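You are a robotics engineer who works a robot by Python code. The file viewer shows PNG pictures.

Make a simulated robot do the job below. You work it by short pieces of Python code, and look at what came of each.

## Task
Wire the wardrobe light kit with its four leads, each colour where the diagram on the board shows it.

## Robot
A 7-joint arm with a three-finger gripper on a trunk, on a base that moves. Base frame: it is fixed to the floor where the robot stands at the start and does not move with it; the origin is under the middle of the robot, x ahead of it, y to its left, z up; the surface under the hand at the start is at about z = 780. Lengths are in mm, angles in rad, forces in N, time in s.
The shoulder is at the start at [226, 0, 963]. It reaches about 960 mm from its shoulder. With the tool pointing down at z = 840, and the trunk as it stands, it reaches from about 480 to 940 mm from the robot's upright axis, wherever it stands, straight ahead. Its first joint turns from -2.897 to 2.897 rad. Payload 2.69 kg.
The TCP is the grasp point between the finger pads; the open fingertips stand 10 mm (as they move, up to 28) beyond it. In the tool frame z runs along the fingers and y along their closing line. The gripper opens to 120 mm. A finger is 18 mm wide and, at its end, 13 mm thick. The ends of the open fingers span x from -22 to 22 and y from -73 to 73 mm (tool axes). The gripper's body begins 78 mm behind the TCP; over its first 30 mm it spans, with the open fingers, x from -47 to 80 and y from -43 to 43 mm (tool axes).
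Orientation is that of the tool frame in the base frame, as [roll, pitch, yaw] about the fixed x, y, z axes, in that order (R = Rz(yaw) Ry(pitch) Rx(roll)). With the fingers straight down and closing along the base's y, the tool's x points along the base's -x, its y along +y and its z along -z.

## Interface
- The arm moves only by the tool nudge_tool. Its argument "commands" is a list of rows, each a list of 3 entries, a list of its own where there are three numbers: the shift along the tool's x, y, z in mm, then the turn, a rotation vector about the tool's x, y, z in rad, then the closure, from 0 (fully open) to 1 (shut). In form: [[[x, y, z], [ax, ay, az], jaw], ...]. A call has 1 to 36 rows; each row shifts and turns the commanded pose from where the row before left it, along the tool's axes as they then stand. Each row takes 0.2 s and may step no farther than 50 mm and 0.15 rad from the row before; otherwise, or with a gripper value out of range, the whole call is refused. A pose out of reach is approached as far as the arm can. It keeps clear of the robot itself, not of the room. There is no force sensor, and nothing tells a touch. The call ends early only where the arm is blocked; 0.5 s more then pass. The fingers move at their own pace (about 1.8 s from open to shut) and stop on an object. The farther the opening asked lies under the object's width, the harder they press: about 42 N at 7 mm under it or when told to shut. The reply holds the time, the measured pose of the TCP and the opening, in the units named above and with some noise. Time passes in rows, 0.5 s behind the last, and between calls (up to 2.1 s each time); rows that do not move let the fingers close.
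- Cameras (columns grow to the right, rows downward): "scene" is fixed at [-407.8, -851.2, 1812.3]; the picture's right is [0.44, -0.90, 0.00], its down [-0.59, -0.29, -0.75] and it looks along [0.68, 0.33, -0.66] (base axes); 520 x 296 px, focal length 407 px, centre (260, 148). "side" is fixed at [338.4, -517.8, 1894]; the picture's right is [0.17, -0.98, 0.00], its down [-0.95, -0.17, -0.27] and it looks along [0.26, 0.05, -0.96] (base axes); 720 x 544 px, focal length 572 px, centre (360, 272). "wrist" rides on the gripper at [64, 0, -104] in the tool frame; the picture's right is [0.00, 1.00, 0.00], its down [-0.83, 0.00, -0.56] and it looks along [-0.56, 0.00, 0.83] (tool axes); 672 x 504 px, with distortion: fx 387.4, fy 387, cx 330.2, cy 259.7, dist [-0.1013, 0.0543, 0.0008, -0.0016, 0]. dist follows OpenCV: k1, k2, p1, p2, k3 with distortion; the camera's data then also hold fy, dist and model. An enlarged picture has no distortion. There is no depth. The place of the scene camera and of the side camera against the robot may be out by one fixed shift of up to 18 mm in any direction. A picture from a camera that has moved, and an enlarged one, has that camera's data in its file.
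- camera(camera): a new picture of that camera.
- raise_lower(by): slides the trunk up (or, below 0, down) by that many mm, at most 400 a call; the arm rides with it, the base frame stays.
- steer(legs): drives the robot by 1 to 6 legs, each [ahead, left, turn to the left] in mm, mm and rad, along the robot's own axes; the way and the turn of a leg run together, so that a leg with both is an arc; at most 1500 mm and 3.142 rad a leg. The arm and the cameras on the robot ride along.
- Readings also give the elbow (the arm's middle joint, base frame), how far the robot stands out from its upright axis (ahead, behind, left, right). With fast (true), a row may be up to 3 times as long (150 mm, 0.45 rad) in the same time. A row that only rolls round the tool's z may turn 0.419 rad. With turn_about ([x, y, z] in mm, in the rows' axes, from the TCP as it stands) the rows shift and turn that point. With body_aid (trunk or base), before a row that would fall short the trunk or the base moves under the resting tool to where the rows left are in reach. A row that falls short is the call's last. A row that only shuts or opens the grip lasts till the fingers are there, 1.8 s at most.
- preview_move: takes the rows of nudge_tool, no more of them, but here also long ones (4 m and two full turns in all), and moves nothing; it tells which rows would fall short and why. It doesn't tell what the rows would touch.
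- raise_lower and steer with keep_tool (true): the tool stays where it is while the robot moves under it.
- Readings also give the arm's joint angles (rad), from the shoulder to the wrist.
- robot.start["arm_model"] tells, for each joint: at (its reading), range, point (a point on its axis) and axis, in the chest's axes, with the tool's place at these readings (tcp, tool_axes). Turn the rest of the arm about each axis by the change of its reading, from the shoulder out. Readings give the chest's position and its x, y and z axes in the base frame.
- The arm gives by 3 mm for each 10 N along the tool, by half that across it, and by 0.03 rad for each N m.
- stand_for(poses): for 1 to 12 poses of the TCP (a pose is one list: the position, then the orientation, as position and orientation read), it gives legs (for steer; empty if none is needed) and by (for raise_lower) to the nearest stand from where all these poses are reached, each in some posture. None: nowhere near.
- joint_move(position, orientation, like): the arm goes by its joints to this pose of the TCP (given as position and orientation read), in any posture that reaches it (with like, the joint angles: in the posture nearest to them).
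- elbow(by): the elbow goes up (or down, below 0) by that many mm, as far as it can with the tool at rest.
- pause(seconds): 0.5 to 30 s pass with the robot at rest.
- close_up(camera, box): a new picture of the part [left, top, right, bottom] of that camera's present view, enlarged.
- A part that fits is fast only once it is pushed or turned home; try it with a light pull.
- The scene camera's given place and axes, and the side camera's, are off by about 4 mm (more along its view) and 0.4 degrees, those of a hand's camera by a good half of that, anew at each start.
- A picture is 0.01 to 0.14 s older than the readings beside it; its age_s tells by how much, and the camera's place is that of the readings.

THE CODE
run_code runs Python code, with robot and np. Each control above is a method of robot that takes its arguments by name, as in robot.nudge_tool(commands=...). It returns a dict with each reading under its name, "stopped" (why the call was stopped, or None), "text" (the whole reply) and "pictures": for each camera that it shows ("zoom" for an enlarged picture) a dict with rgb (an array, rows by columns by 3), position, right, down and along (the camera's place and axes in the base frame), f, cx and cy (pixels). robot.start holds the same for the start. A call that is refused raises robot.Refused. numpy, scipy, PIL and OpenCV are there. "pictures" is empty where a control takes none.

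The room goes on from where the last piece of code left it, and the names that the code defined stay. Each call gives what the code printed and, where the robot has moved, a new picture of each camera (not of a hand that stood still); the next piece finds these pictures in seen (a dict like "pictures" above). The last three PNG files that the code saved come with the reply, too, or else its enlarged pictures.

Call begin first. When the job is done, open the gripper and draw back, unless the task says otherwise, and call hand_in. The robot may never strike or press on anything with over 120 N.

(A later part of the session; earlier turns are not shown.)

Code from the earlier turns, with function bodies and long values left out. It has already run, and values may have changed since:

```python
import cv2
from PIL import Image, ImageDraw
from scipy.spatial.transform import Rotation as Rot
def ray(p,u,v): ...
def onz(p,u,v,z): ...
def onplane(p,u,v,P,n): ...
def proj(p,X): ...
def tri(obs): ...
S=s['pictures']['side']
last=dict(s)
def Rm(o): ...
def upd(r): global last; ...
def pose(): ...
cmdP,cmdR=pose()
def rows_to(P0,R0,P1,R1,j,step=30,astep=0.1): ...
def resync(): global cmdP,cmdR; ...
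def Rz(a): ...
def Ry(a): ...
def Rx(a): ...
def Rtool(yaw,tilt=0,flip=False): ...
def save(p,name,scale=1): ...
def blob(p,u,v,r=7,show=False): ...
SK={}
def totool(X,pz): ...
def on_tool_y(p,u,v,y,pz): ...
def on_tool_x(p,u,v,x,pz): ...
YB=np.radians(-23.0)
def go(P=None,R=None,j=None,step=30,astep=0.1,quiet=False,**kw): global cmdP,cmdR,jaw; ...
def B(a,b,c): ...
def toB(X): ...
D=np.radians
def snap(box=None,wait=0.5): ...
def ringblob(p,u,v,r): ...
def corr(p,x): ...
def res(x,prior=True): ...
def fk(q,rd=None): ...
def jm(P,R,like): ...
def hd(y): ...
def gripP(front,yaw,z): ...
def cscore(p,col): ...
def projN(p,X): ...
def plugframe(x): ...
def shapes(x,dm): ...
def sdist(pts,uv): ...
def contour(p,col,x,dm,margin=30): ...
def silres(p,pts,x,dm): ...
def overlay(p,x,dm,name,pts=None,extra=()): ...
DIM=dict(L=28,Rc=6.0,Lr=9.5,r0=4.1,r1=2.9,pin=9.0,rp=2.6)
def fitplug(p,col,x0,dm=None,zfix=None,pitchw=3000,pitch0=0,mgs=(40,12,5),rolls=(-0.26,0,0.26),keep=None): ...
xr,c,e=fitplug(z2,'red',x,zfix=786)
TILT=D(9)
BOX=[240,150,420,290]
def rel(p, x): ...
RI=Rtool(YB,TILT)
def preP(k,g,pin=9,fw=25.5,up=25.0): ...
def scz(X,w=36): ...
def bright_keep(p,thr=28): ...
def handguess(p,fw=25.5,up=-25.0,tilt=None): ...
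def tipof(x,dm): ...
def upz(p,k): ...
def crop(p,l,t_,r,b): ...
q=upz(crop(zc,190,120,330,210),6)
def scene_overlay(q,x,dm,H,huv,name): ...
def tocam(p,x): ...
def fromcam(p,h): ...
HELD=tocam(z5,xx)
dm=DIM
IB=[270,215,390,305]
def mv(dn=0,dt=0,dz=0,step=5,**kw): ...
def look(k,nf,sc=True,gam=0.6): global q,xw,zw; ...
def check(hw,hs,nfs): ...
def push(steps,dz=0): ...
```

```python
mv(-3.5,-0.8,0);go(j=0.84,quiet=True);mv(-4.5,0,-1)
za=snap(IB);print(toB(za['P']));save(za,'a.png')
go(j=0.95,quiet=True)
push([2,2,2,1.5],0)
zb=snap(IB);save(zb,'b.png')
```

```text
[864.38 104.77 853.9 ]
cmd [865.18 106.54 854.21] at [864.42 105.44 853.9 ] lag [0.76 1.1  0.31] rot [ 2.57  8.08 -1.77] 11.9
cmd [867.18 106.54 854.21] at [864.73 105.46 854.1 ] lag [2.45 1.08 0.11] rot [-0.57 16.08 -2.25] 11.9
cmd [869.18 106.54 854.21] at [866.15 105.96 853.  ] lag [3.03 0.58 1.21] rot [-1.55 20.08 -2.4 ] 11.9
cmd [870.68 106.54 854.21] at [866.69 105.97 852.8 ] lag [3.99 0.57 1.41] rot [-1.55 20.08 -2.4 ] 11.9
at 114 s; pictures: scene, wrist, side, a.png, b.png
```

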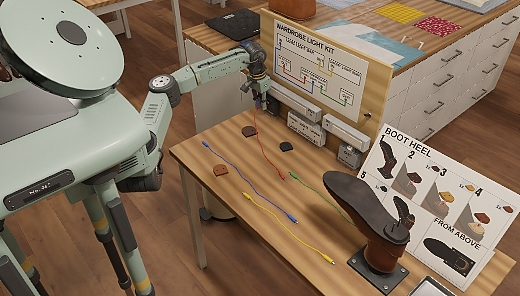

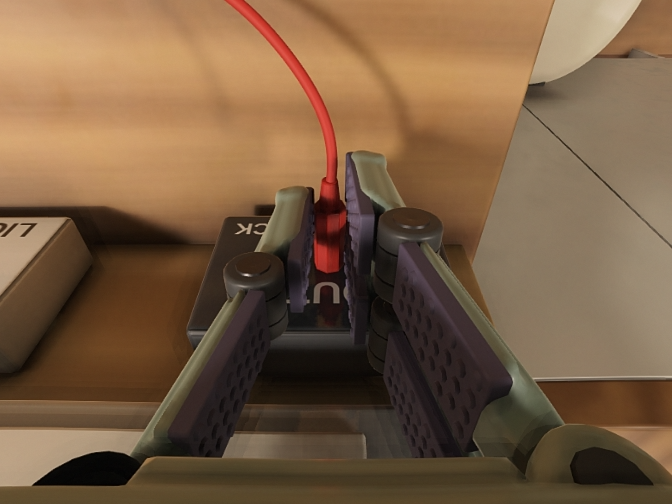

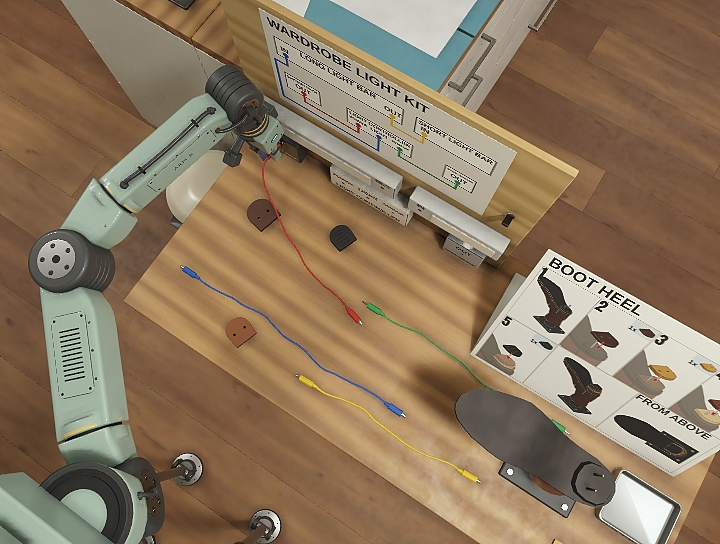

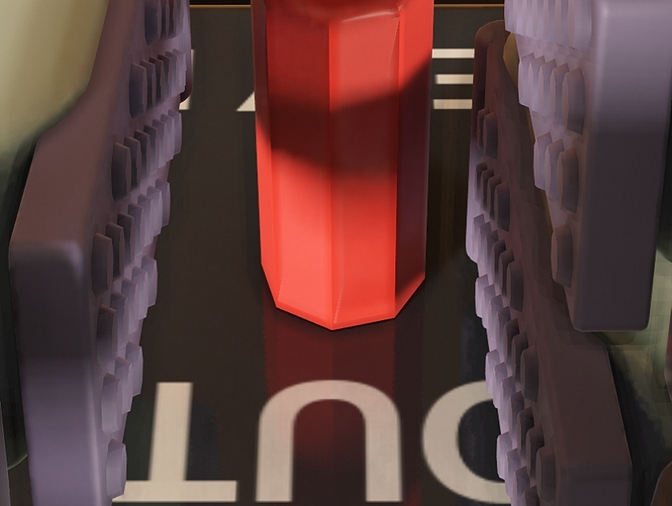

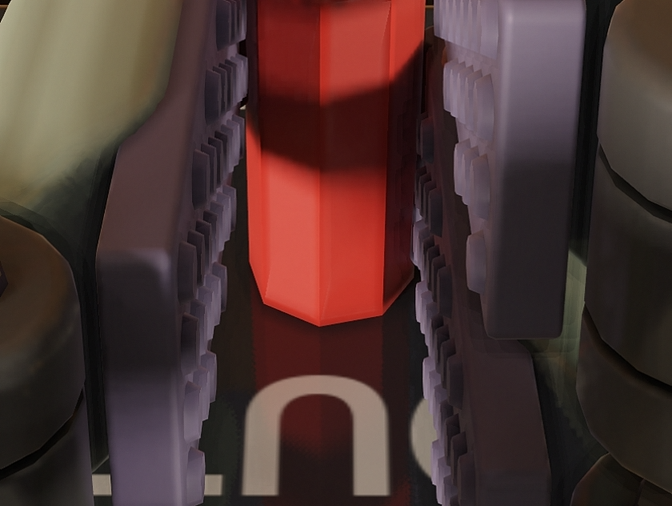

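```python
push([-4,-2,-1.5],0)
zb=snap(IB);save(zb,'a.png')
mv(1.5,0,0);go(j=0.78,quiet=True)
mv(-25,0,25,step=10)
zb=snap();uv=proj(zb,SK['batt']);zb=snap([uv[0]-60,uv[1]-60,uv[0]+60,uv[1]+30]);save(zb,'b.png')
```

```text
cmd [866.68 106.54 854.21] at [866.59 105.71 852.  ] lag [0.09 0.83 2.21] rot [ 0.58 10.08  1.92] 11.9
cmd [864.68 106.54 854.21] at [866.46 105.76 851.9 ] lag [-1.77  0.78  2.31] rot [2.56 7.08 0.23] 11.9
cmd [863.18 106.54 854.21] at [866.23 105.77 851.7 ] lag [-3.05  0.77  2.51] rot [ 0.58 -0.92 -1.07] 11.9
at 121 s; pictures: scene, wrist, side, a.png, b.png
```

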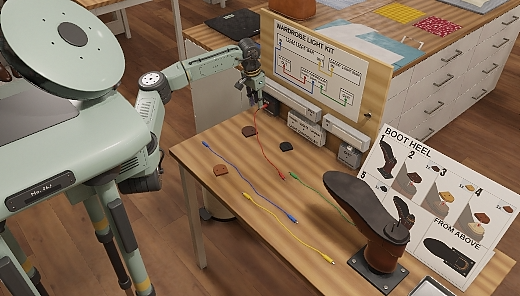

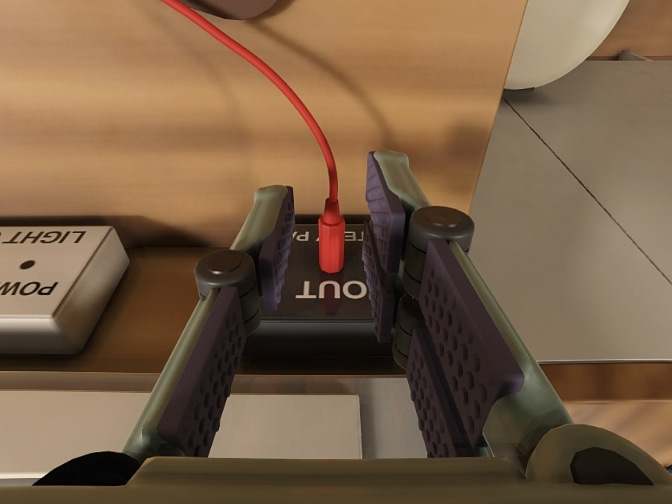

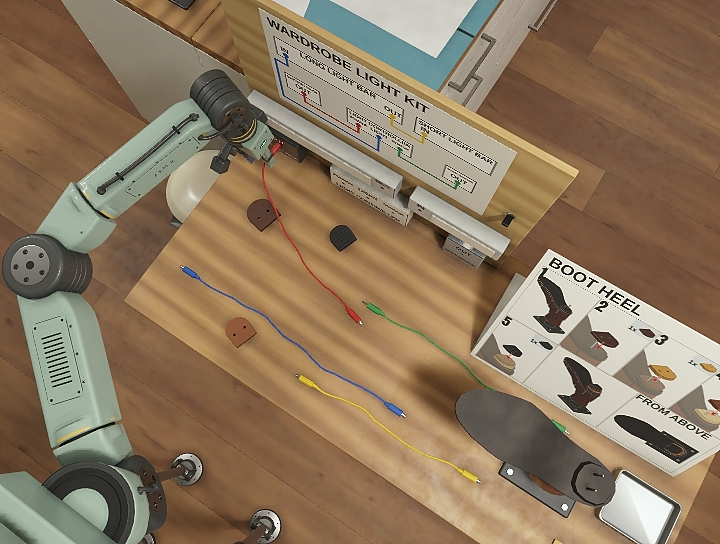

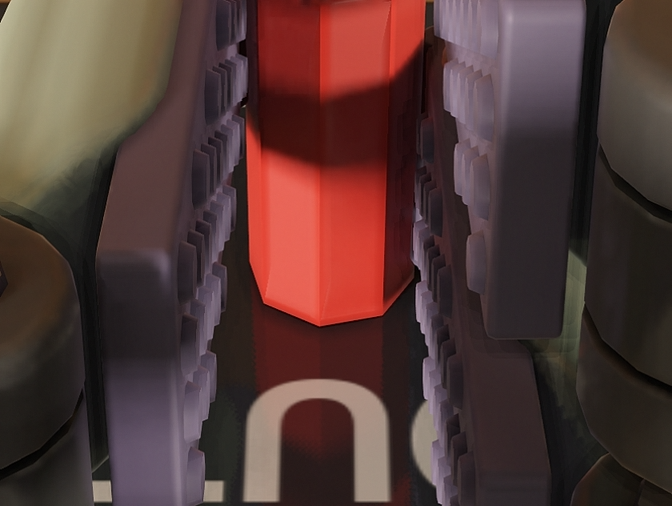

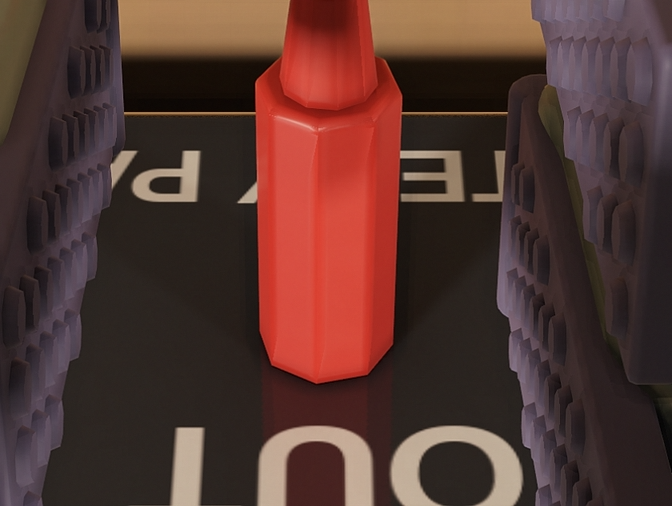

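```python
def side_est(f_uv,r_uv):
    off=SOFF
    a=onz(S,*f_uv,786)+off;b=onz(S,*r_uv,786)+off
    return a,np.arctan2(*(a-b)[1::-1])
SOFF=np.zeros(3);a0,_=side_est((207.5,220.5),(219,228));SOFF=xr[:3]-a0;SOFF[2]=0;print(SOFF)
a,yaw=side_est((359.5,321.5),(349,309.5));print(toB(a),np.degrees(yaw-YB))
go(B(780,60,930),RI,j=0.7)
go(gripP(a.copy(),yaw,920),Rtool(yaw,TILT))
go(gripP(a.copy(),yaw,855));print(last['joint angles'])
p1=snap();print(proj(p1,a))
```

```text
[-5.28  3.23  0.  ]
[ 681.17 -229.66  786.  ] -106.16860869585682
at [ 740.1 -250.3  928.3] err [-1.34 -0.76 -1.7 ] rot err [ 1.87  0.38 -1.92] open 35.9
at [ 551.5 -458.2  919.6] err [-1.26  0.36 -0.4 ] rot err [ 0.13  3.2  -3.58] open 35.9
at [ 552.  -457.8  854.1] err [-0.76  0.76 -0.9 ] rot err [ 1.53  3.33 -1.74] open 35.9
[-0.798, 1.548, 1.367, 1.911, -1.726, -1.655, 0.719]
[332.82 192.04]
at 128 s; pictures: scene, wrist, side
```

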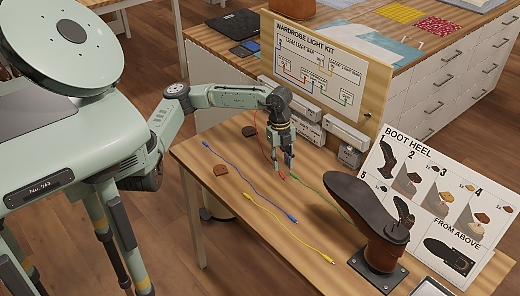

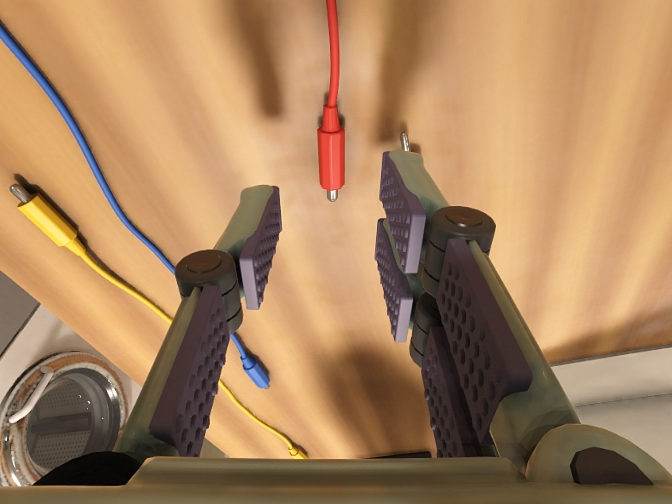

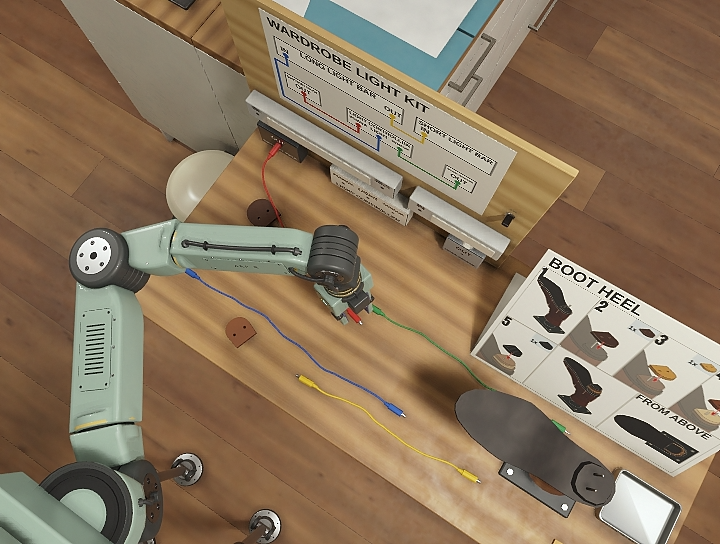

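```python
FW=25.3
def measure(col,x0,zfix=None,box=None,name='o0.png',**kw):
    p=snap()
    if box is None:
        uv=proj(p,np.array(x0[:3])-hd(x0[3])*16);box=[uv[0]-90,uv[1]-68,uv[0]+90,uv[1]+68]
    z=dict(robot.close_up(camera='wrist',box=[int(v) for v in box])['pictures']['zoom']);z['P'],z['R']=p['P'],p['R'];z['opening']=p['opening']
    x,c,e=fitplug(z,col,x0,dm=dm,zfix=zfix,pitchw=10000,keep=bright_keep(z),**kw)
    overlay(z,x,dm,name,c);rl=rel(z,x);print('plug',toB(x[:3]),'yaw',round(np.degrees(x[3]-YB),1),'rel',rl,'fit',round(e,2),len(c),'TCPz',z['P'][2])
    return z,x,rl
def descend(col,x0,j=0.83):
    z,x,rl=measure(col,x0,zfix=786)
    go(gripP(x[:3].copy(),x[3],cmdP[2]),Rtool(x[3],TILT),j=j,quiet=True)
    go(gripP(x[:3].copy(),x[3],819),step=12,quiet=True)
    z,x,rl=measure(col,x,box=BOX)
    P=cmdP+hd(x[3])*(rl[0]-FW)+hd(x[3]+np.pi/2)*rl[1];P[2]=cmdP[2]+rl[2]+24.0
    go(P,Rz(D(rl[3]))@cmdR,step=4,quiet=True)
    z,x,rl=measure(col,x,box=BOX,name='o1.png');print('cmd',toB(cmdP))
    return z,x,rl
dm=DIM
z,x,rl=descend('red',np.array([*a,yaw,0,0]))
```

```text
plug [ 682.09 -225.13  786.07] yaw -104.9 rel [ 20.09   0.92 -68.03   1.32] fit 0.58 350 TCPz 854.1
plug [ 682.03 -224.21  787.26] yaw -104.7 rel [ 23.41  -0.02 -30.94   0.46] fit 0.57 334 TCPz 818.2
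plug [ 682.83 -223.72  786.48] yaw -104.7 rel [ 25.37   1.07 -25.42  -0.01] fit 0.57 328 TCPz 811.9
cmd [ 689.06 -198.84  812.06]
at 132 s; pictures: scene, wrist, side, o0.png, o1.png
```

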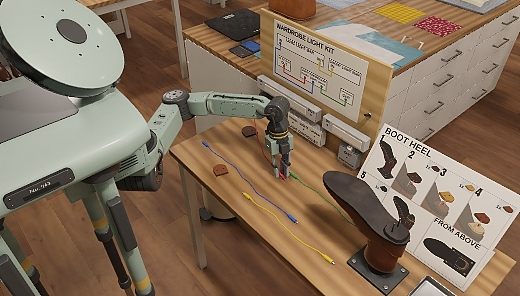

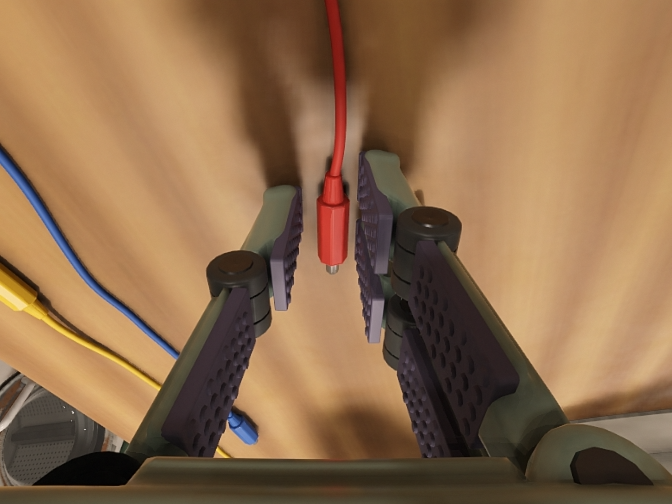

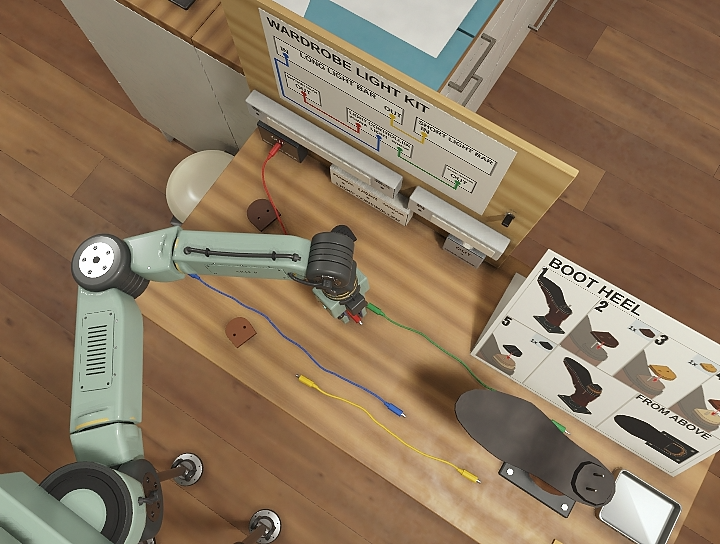

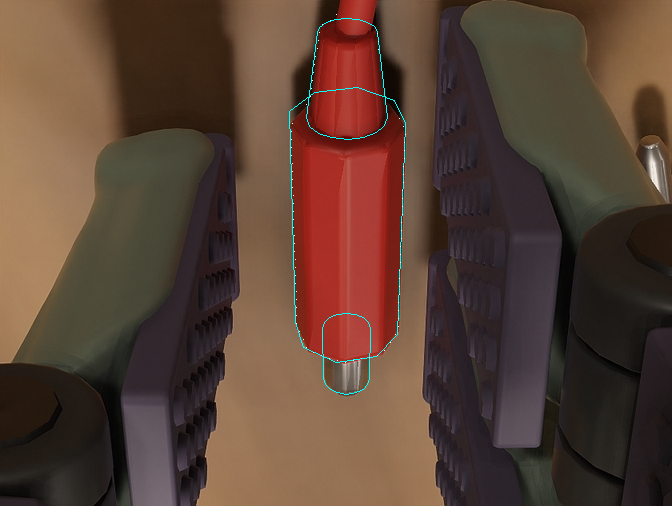

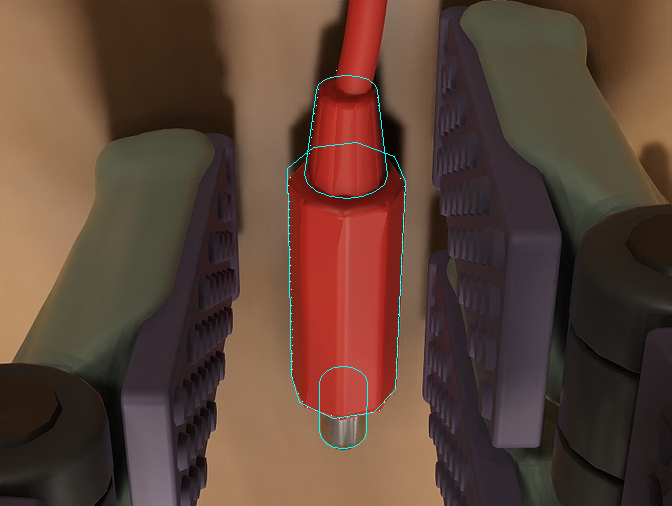

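```python
def grab(col,x,rl,lift=45):
    P=cmdP+hd(x[3]+np.pi/2)*rl[1]*0.7;P[2]+=rl[2]+23.7
    go(P,quiet=True);go(j=0.95,quiet=True);print('open',last['opening'])
    go(cmdP+[0,0,lift],step=12,quiet=True)
    return inhand(col)
def inhand(col,name='o0.png'):
    global HELD
    z=snap(BOX);x,c,e=fitplug(z,col,handguess(z),dm=dm,pitchw=10000,keep=bright_keep(z),mgs=(25,10,4))
    print('in hand',rel(z,x),round(e,2),len(c),'open',z['opening']);overlay(z,x,dm,name,c);HELD=tocam(z,x);return z,x
z,x=grab('red',x,rl)
go(B(720,-130,865),Rtool(YB-D(55),TILT),step=15)
go(preP('power',60),RI,step=15)
go(preP('power',16),RI,step=10)
z,x=inhand('red','h.png')
look('power',893.5)
```

```text
open 11.8
in hand [ 27.02  -1.08 -24.95  -0.53] 0.94 356 open 11.8
at [ 610.3 -401.6  863.3] err [-1.67 -0.61 -1.7 ] rot err [-0.37 -2.7  -2.83] open 11.8
at [ 714.8 -358.9  855.8] err [-1.2  -0.57  0.18] rot err [ 6.41 -1.56 -2.14] open 11.8
at [ 755.2 -376.6  854. ] err [-1.3  -1.08 -1.62] rot err [-0.61 -2.92 -4.07] open 11.8
in hand [ 26.31   0.33 -24.    -0.45] 1.14 216 open 11.8
TCP [842.52 -51.82 855.  ] cmd [843.09 -50.08 855.62] tip [877.84 -51.69 831.02] yaw,pitch [-0.68  0.02] open 11.8
axis meets face at px [323.52 459.9 ] gap 15.6580368783724
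at 142 s; pictures: scene, wrist, side, h.png, o0.png, o1.png
```

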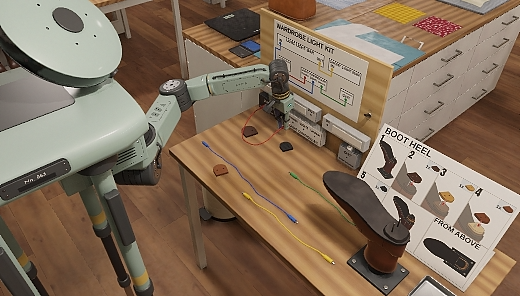

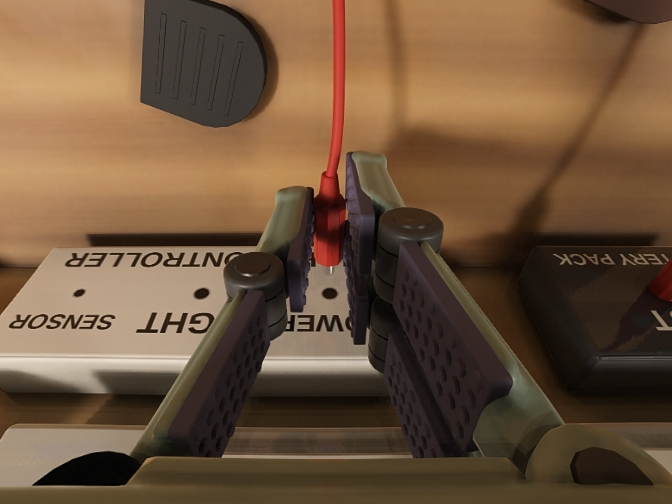

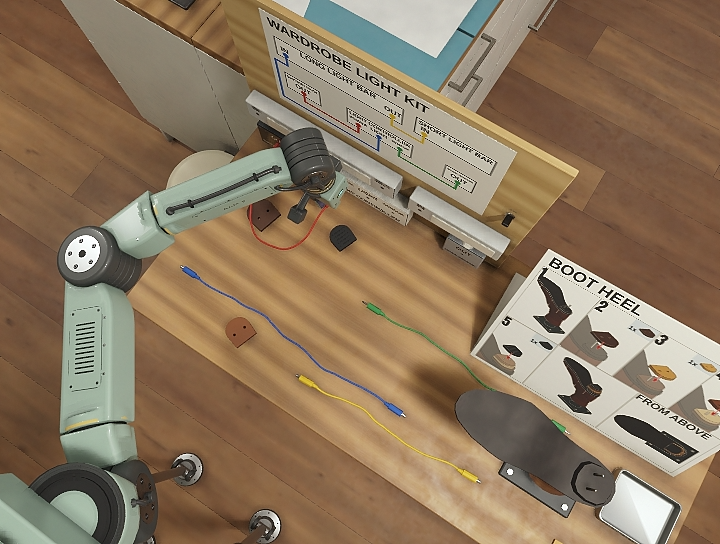

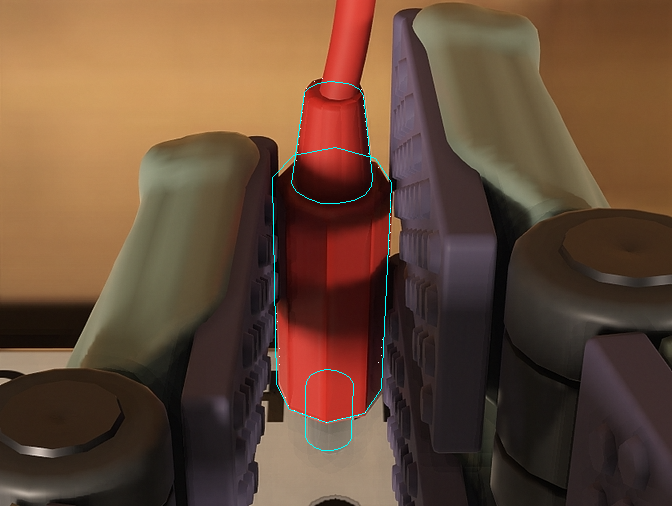

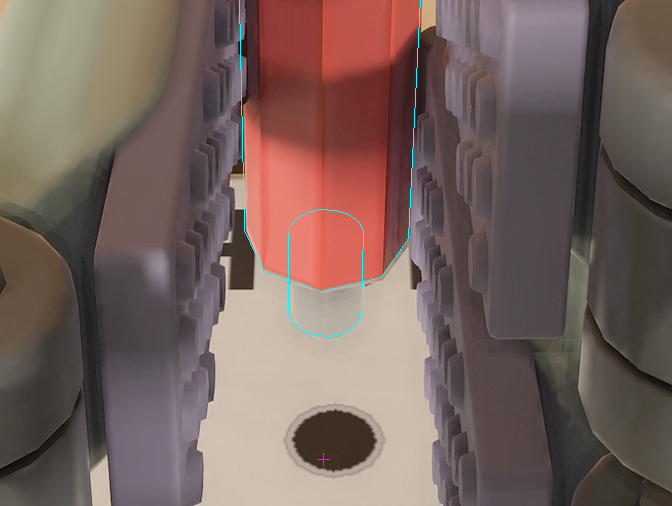

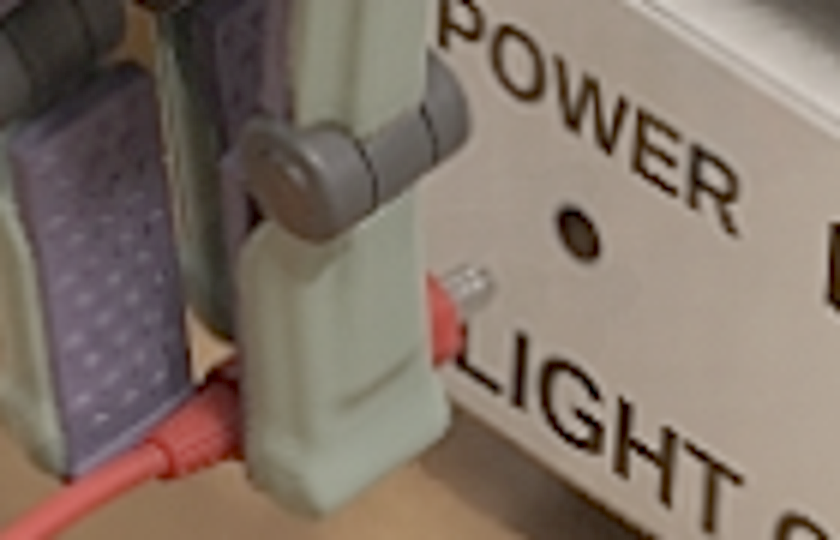

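```python
check((334.5,441),(578,234),(892,893.5))
```

```text
892 hole [892.   -51.01 830.34] hole-tip [14.16  0.68 -0.68]
893.5 hole [893.5  -51.01 828.99] hole-tip [15.66  0.68 -2.03]
at 142 s; pictures: s0.png, s1.png
```

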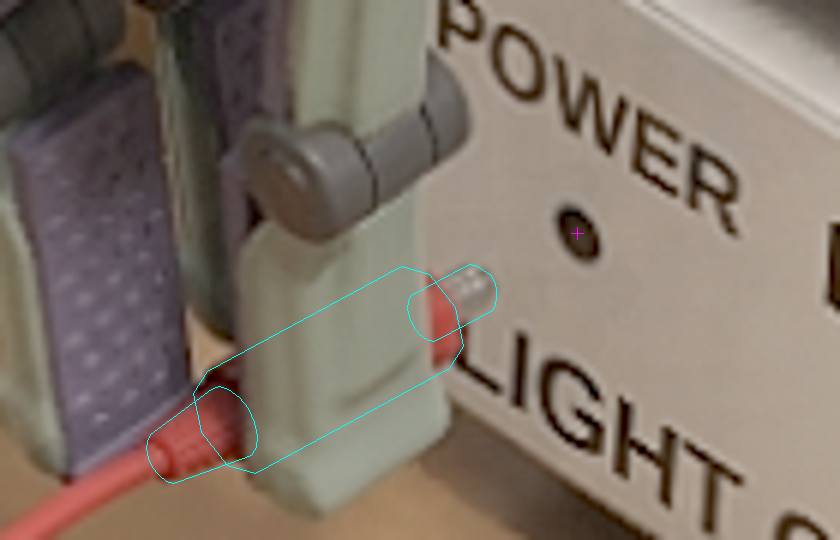

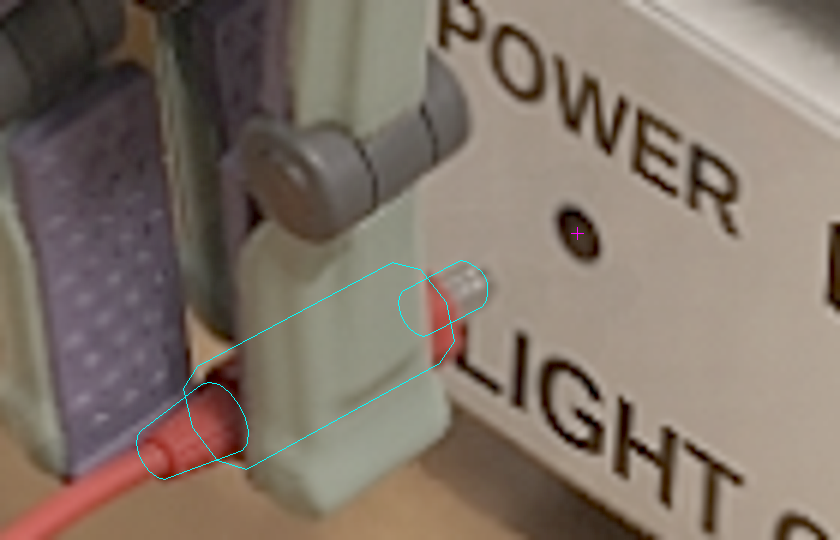

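```python
mv(10,0.4,-0.7)
look('power',892)
def holes():
    # dark hole centre in the scene crop and wrist zoom
    out=[]
    for p,g0,r in ((zw,(332,350),75),(q,(578,236),45)):
        g=cv2.GaussianBlur(np.array(p['rgb'],np.float32).mean(2),(0,0),1.5);w=g[g0[1]-r:g0[1]+r,g0[0]-r:g0[0]+r]
        m=(w<(w.min()+np.percentile(w,75))/2).astype(np.uint8);nl,lab,st,ce=cv2.connectedComponentsWithStats(m)
        i=1+np.argmin([np.linalg.norm(ce[j]-r)+(1000 if st[j,4]<200 else 0) for j in range(1,nl)]);out.append(ce[i]+np.array(g0)-r+0.5);print(out[-1],st[i])
    return out
hw,hs=holes();check(hw,hs,(892,))
```

```text
TCP [851.57 -51.89 853.5 ] cmd [853.09 -49.68 854.92] tip [888.01 -51.54 829.11] yaw,pitch [-0.66 -0.04] open 11.8
axis meets face at px [325.1  359.06] gap 3.9869230061318603
[335.93 372.31] [  34   66   89   63 4200]
[578.64 234.66] [  24   16   43   55 1620]
892 hole [892.   -50.75 830.53] hole-tip [3.99 0.79 1.42]
at 144 s; pictures: scene, wrist, side, o0.png, o1.png, s0.png
```

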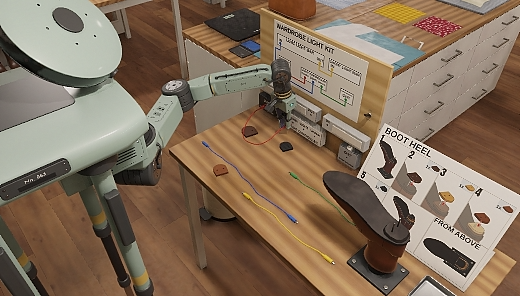

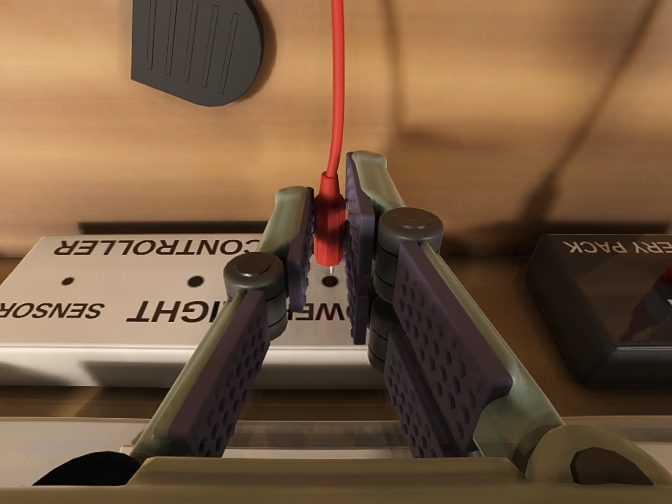

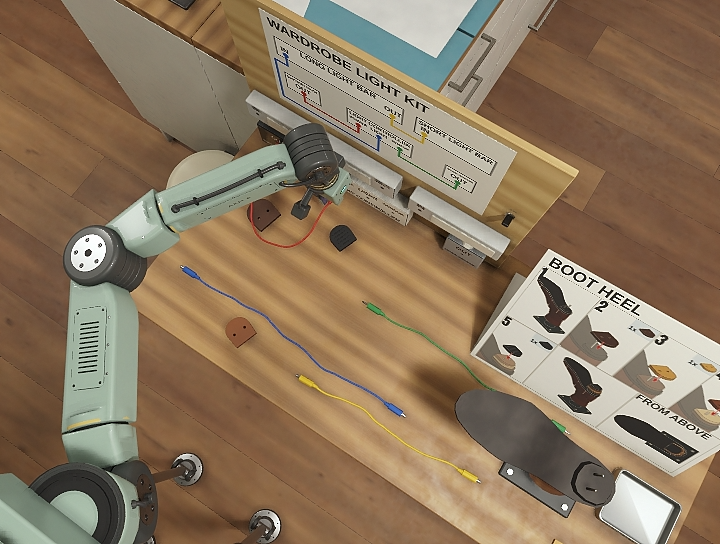

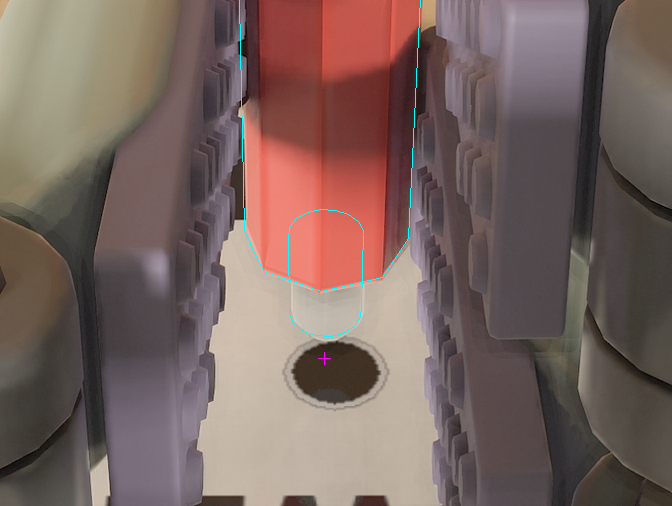

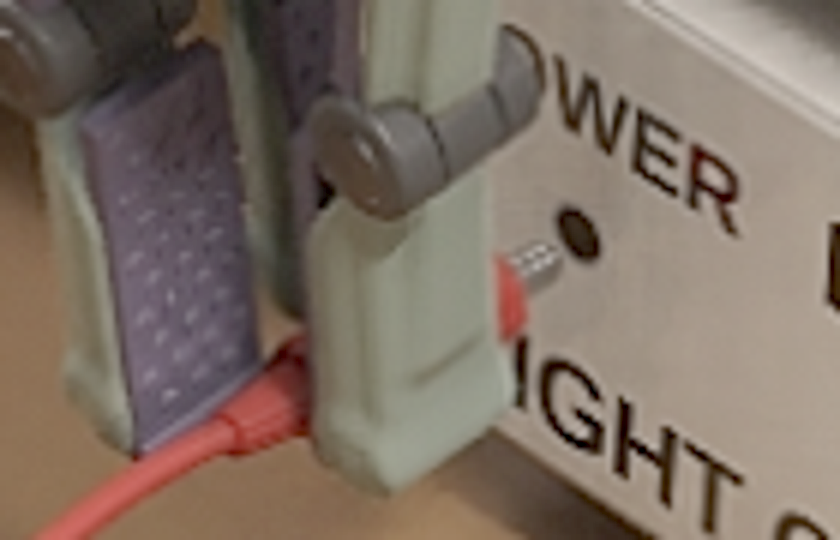

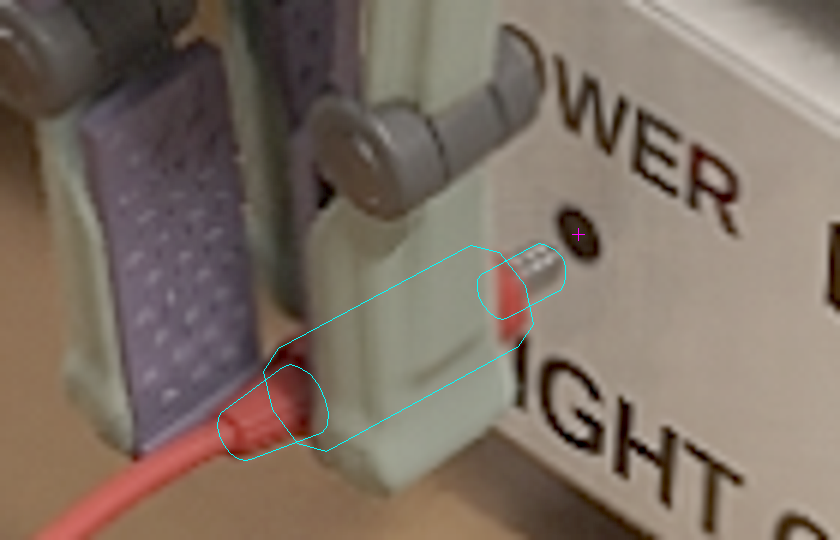

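```python
mv(3,0.5,0.7);mv(3.5,0,0)
look('power',892.7)
```

```text
TCP [858.81 -51.53 854.2 ] cmd [859.59 -49.18 855.62] tip [895.11 -51.66 829.77] yaw,pitch [-0.69 -0.2 ] open 11.8
axis meets face at px [325.9  299.33] gap -2.4094336114221733
at 146 s; pictures: scene, wrist, side, o0.png, o1.png
```

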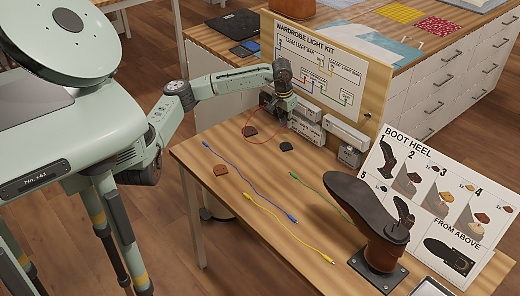

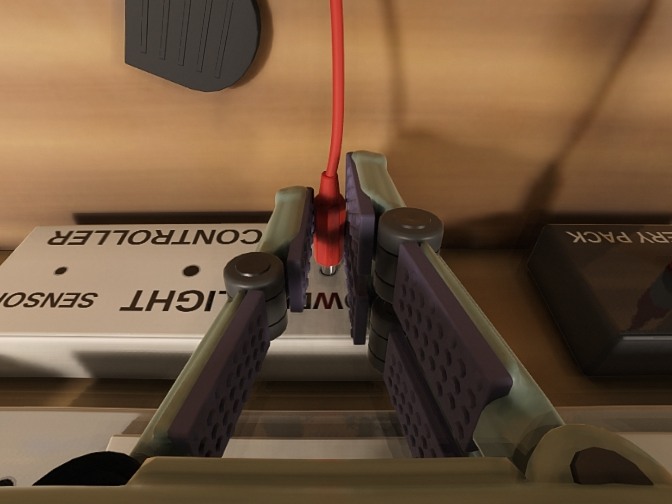

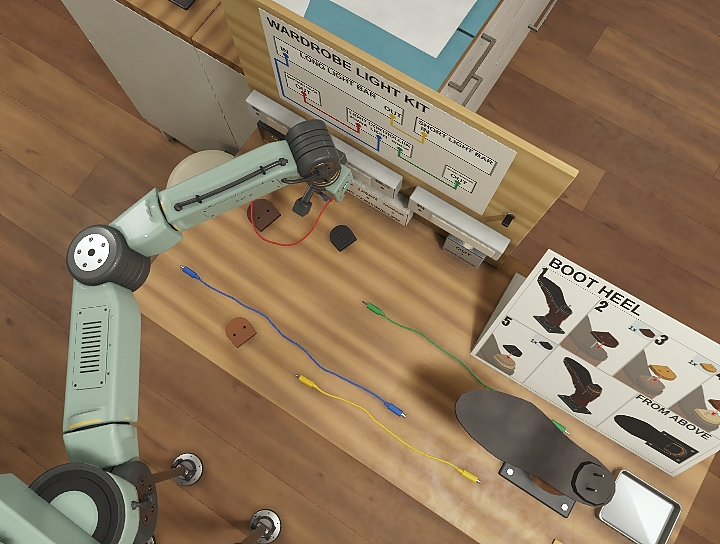

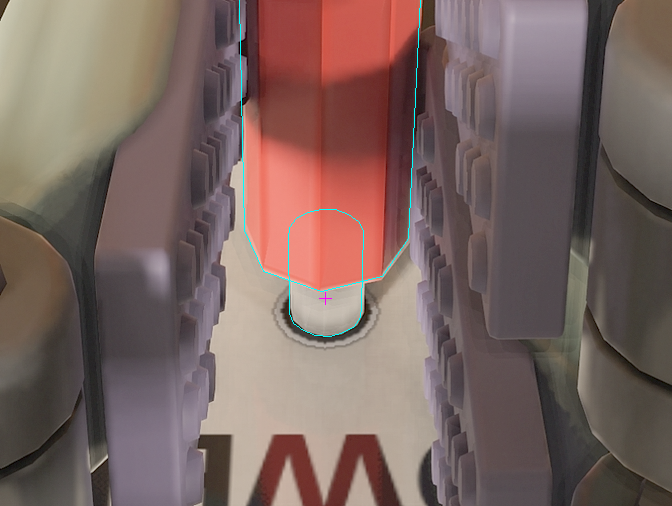

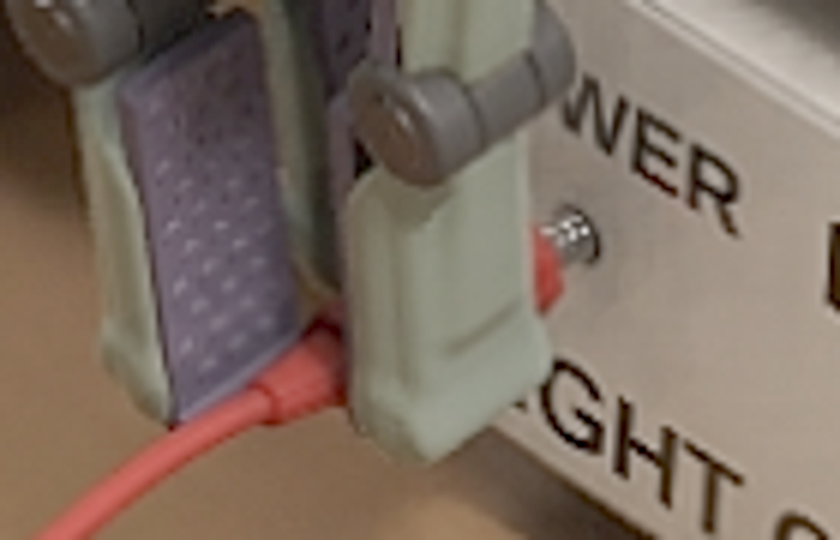

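```python
push([2,2,2,2,2,1.5],-0.05)
look('power',892.7)
```

```text
cmd [861.59 -49.18 855.57] at [859.42 -49.65 855.  ] lag [2.17 0.47 0.57] rot [ 0.58 -0.92 -4.07] 11.8
cmd [863.59 -49.18 855.52] at [860.69 -50.08 854.4 ] lag [2.9  0.9  1.12] rot [-0.58  2.08 -4.26] 11.8
cmd [865.59 -49.18 855.47] at [862.7  -50.21 853.5 ] lag [2.89 1.03 1.97] rot [-2.54  6.09 -7.56] 11.8
cmd [867.59 -49.18 855.42] at [862.81 -49.18 854.2 ] lag [4.78 0.   1.22] rot [-2.53  8.09 -7.56] 11.8
cmd [869.59 -49.18 855.37] at [865.91 -50.36 853.4 ] lag [3.68 1.18 1.97] rot [-2.55  4.09 -7.57] 11.8
cmd [871.09 -49.18 855.32] at [867.9  -50.17 854.3 ] lag [3.19 0.99 1.02] rot [-2.53  8.09 -7.56] 11.8
TCP [867.9  -50.17 854.3 ] cmd [871.09 -49.18 855.32] tip [902.61 -52.23 828.8 ] yaw,pitch [-0.73 -0.68] open 11.8
axis meets face at px [327.09 225.5 ] gap -9.905203815885102
at 152 s; pictures: scene, wrist, side, o0.png, o1.png
```

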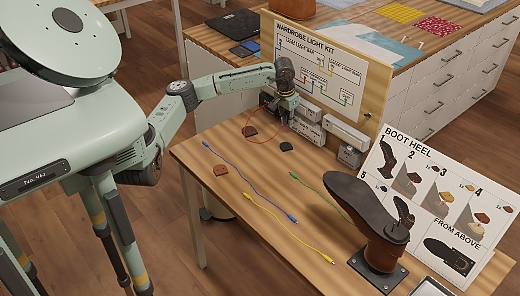

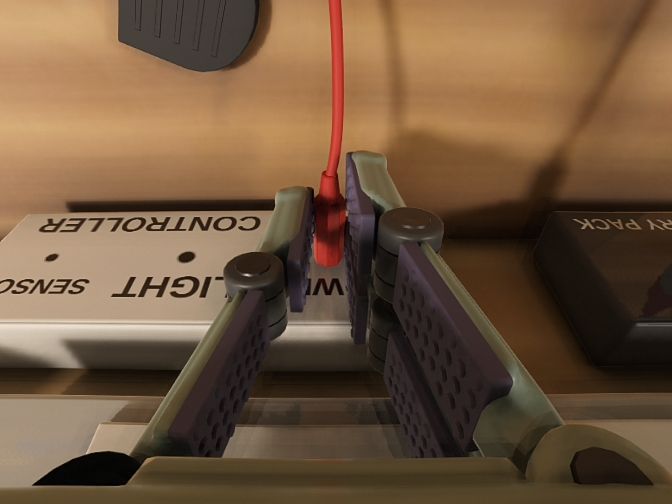

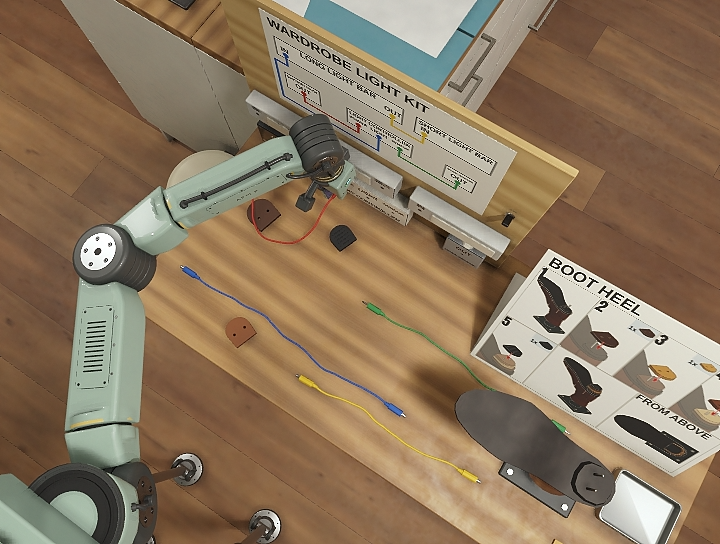

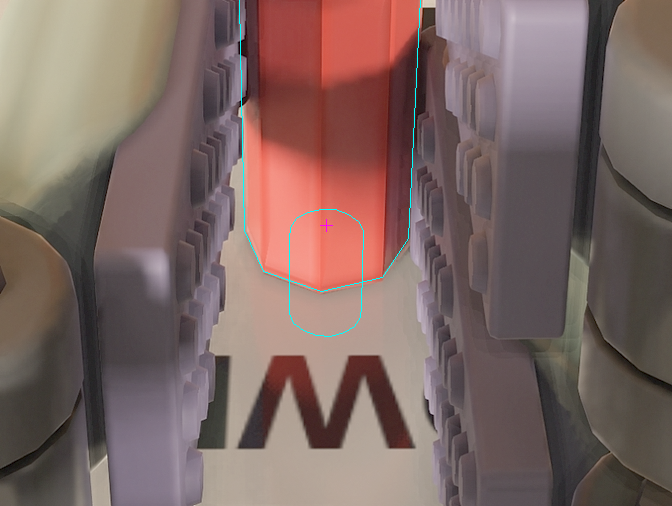

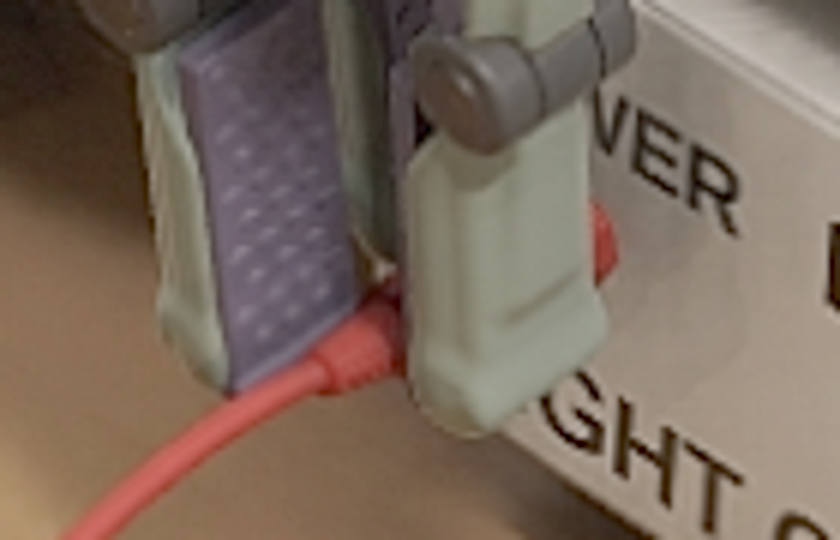

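```python
def seat(k,back=4.5,jo=0.84):
    P=toB(pose()[0]);c=toB(cmdP)
    mv(P[0]-c[0],(P[1]-c[1])*0.5,0);go(j=jo,quiet=True);mv(-back,0,-0.5)
    go(j=0.95,quiet=True);print('regripped',last['opening'])
    push([3,2.5,2],0);a_=snap(IB)
    push([-5,-3.5],0);b_=snap(IB)
    push([4,3.5],0);c_=snap(IB)
    mv(-4.5,0,0);go(j=0.8,quiet=True);mv(-25,0,25,step=10)
    p=snap();uv=proj(p,SK[k]);d_=snap([uv[0]-60,uv[1]-60,uv[0]+60,uv[1]+30])
    Image.fromarray(np.hstack([np.array(v['rgb'],np.uint8)[:500,200:470] for v in (a_,b_,c_,d_)])).save('seat.png')
seat('power')
```

```text
regripped 12.1
cmd [866.4  -49.68 854.82] at [863.85 -50.37 852.7 ] lag [2.54 0.69 2.12] rot [ 0.59 11.08 -1.08] 12.1
cmd [868.9  -49.68 854.82] at [864.04 -50.29 852.8 ] lag [4.86 0.61 2.02] rot [ 1.58 15.08 -0.93] 12.1
cmd [870.9  -49.68 854.82] at [865.53 -50.74 853.7 ] lag [5.37 1.07 1.12] rot [ 0.44 23.08 -3.11] 12.1
cmd [865.9  -49.68 854.82] at [865.22 -50.77 853.3 ] lag [0.68 1.09 1.52] rot [ 0.59  7.08 -1.08] 12.1
cmd [862.4  -49.68 854.82] at [865.3  -52.25 852.7 ] lag [-2.91  2.58  2.12] rot [ 1.57 -3.92 -1.91] 12.1
cmd [866.4  -49.68 854.82] at [865.58 -52.14 853.1 ] lag [0.82 2.46 1.72] rot [ 2.57  7.08 -0.77] 12.1
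cmd [869.9  -49.68 854.82] at [864.84 -49.62 853.4 ] lag [ 5.06 -0.05  1.42] rot [ 0.61 15.08 -3.08] 12.1
at 167 s; pictures: scene, wrist, side, seat.png
```

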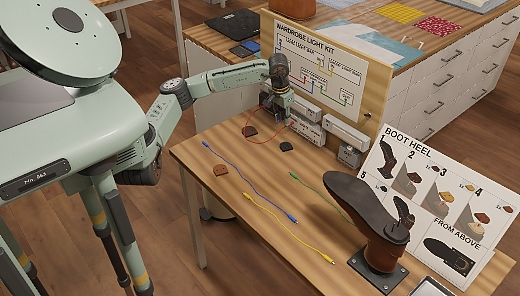

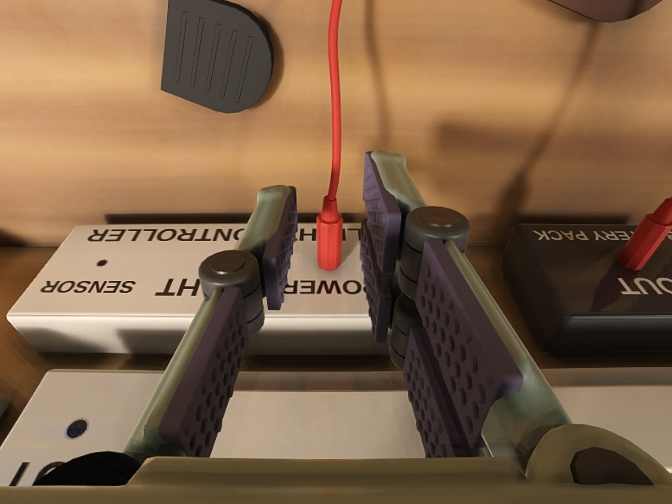

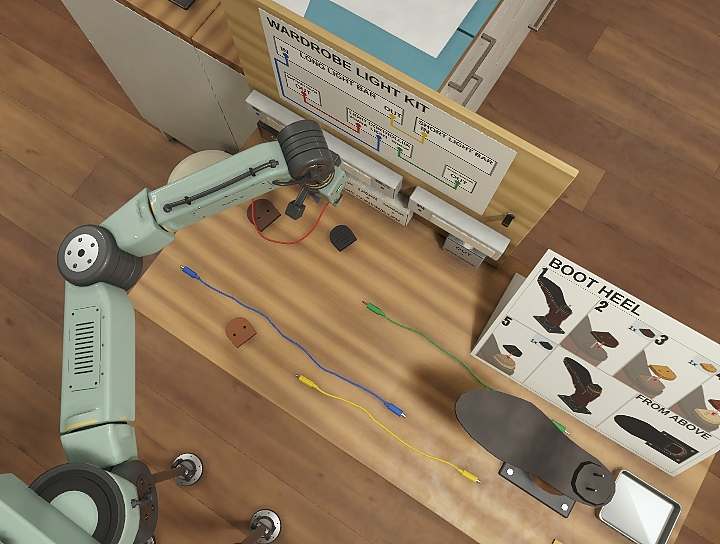

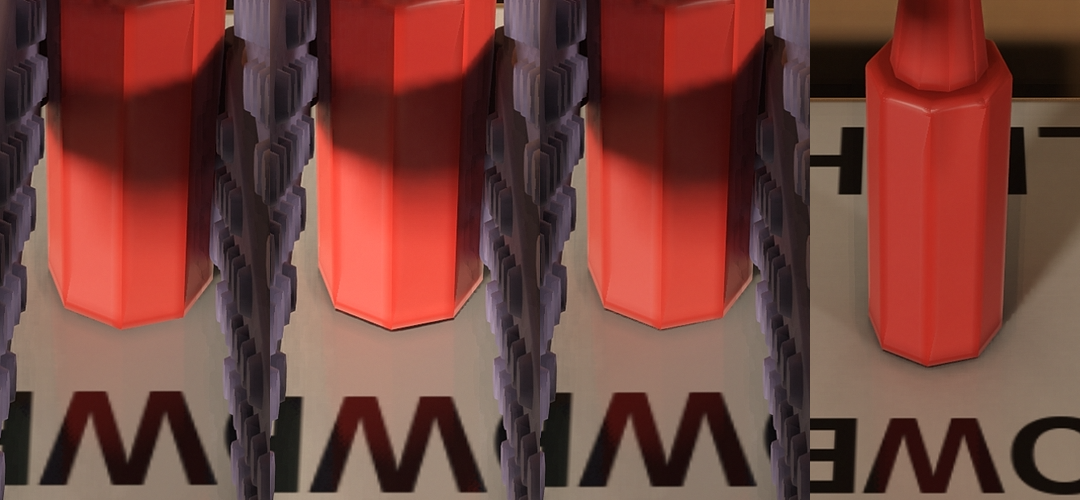

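```python
DG=dict(DIM);DG.update(pin=14.0,rp=1.75);dm=DG
a,yaw=side_est((367.5,304),(381.5,313));print(toB(a),np.degrees(yaw-YB))
go(B(790,-130,930),RI,j=0.72)
go(gripP(a.copy(),yaw,915),Rtool(yaw,TILT))
go(gripP(a.copy(),yaw,855));print(last['joint angles'])
z,x,rl=descend('green',np.array([*a,yaw,0,0]))
```

```text
[ 719.22 -223.8   786.  ] 89.6533304827604
at [ 675.6 -428.8  928. ] err [-0.8  -0.46 -2.  ] rot err [5.77 1.98 1.54] open 33.9
at [ 563.7 -510.5  911.9] err [-0.87 -0.24 -3.1 ] rot err [ 9.99  0.61 -1.99] open 33.9
at [ 564.9 -510.3  854. ] err [ 0.33 -0.04 -1.  ] rot err [10.9   0.2  -3.99] open 33.9
[-0.51, 1.777, 1.566, 1.723, -1.719, -1.7, -2.775]
plug [ 719.31 -222.38  785.97] yaw 89.8 rel [ 26.71   0.4  -68.13   0.46] fit 0.72 329 TCPz 854.1
plug [ 719.35 -221.37  786.44] yaw 89.9 rel [ 27.6   -0.56 -30.76   0.49] fit 1.46 357 TCPz 817.2
plug [ 719.02 -221.11  784.78] yaw 89.7 rel [ 24.37  -0.2  -24.92  -0.16] fit 1.45 368 TCPz 809.7
cmd [ 719.81 -245.39  812.24]
at 177 s; pictures: scene, wrist, side, o0.png, o1.png
```

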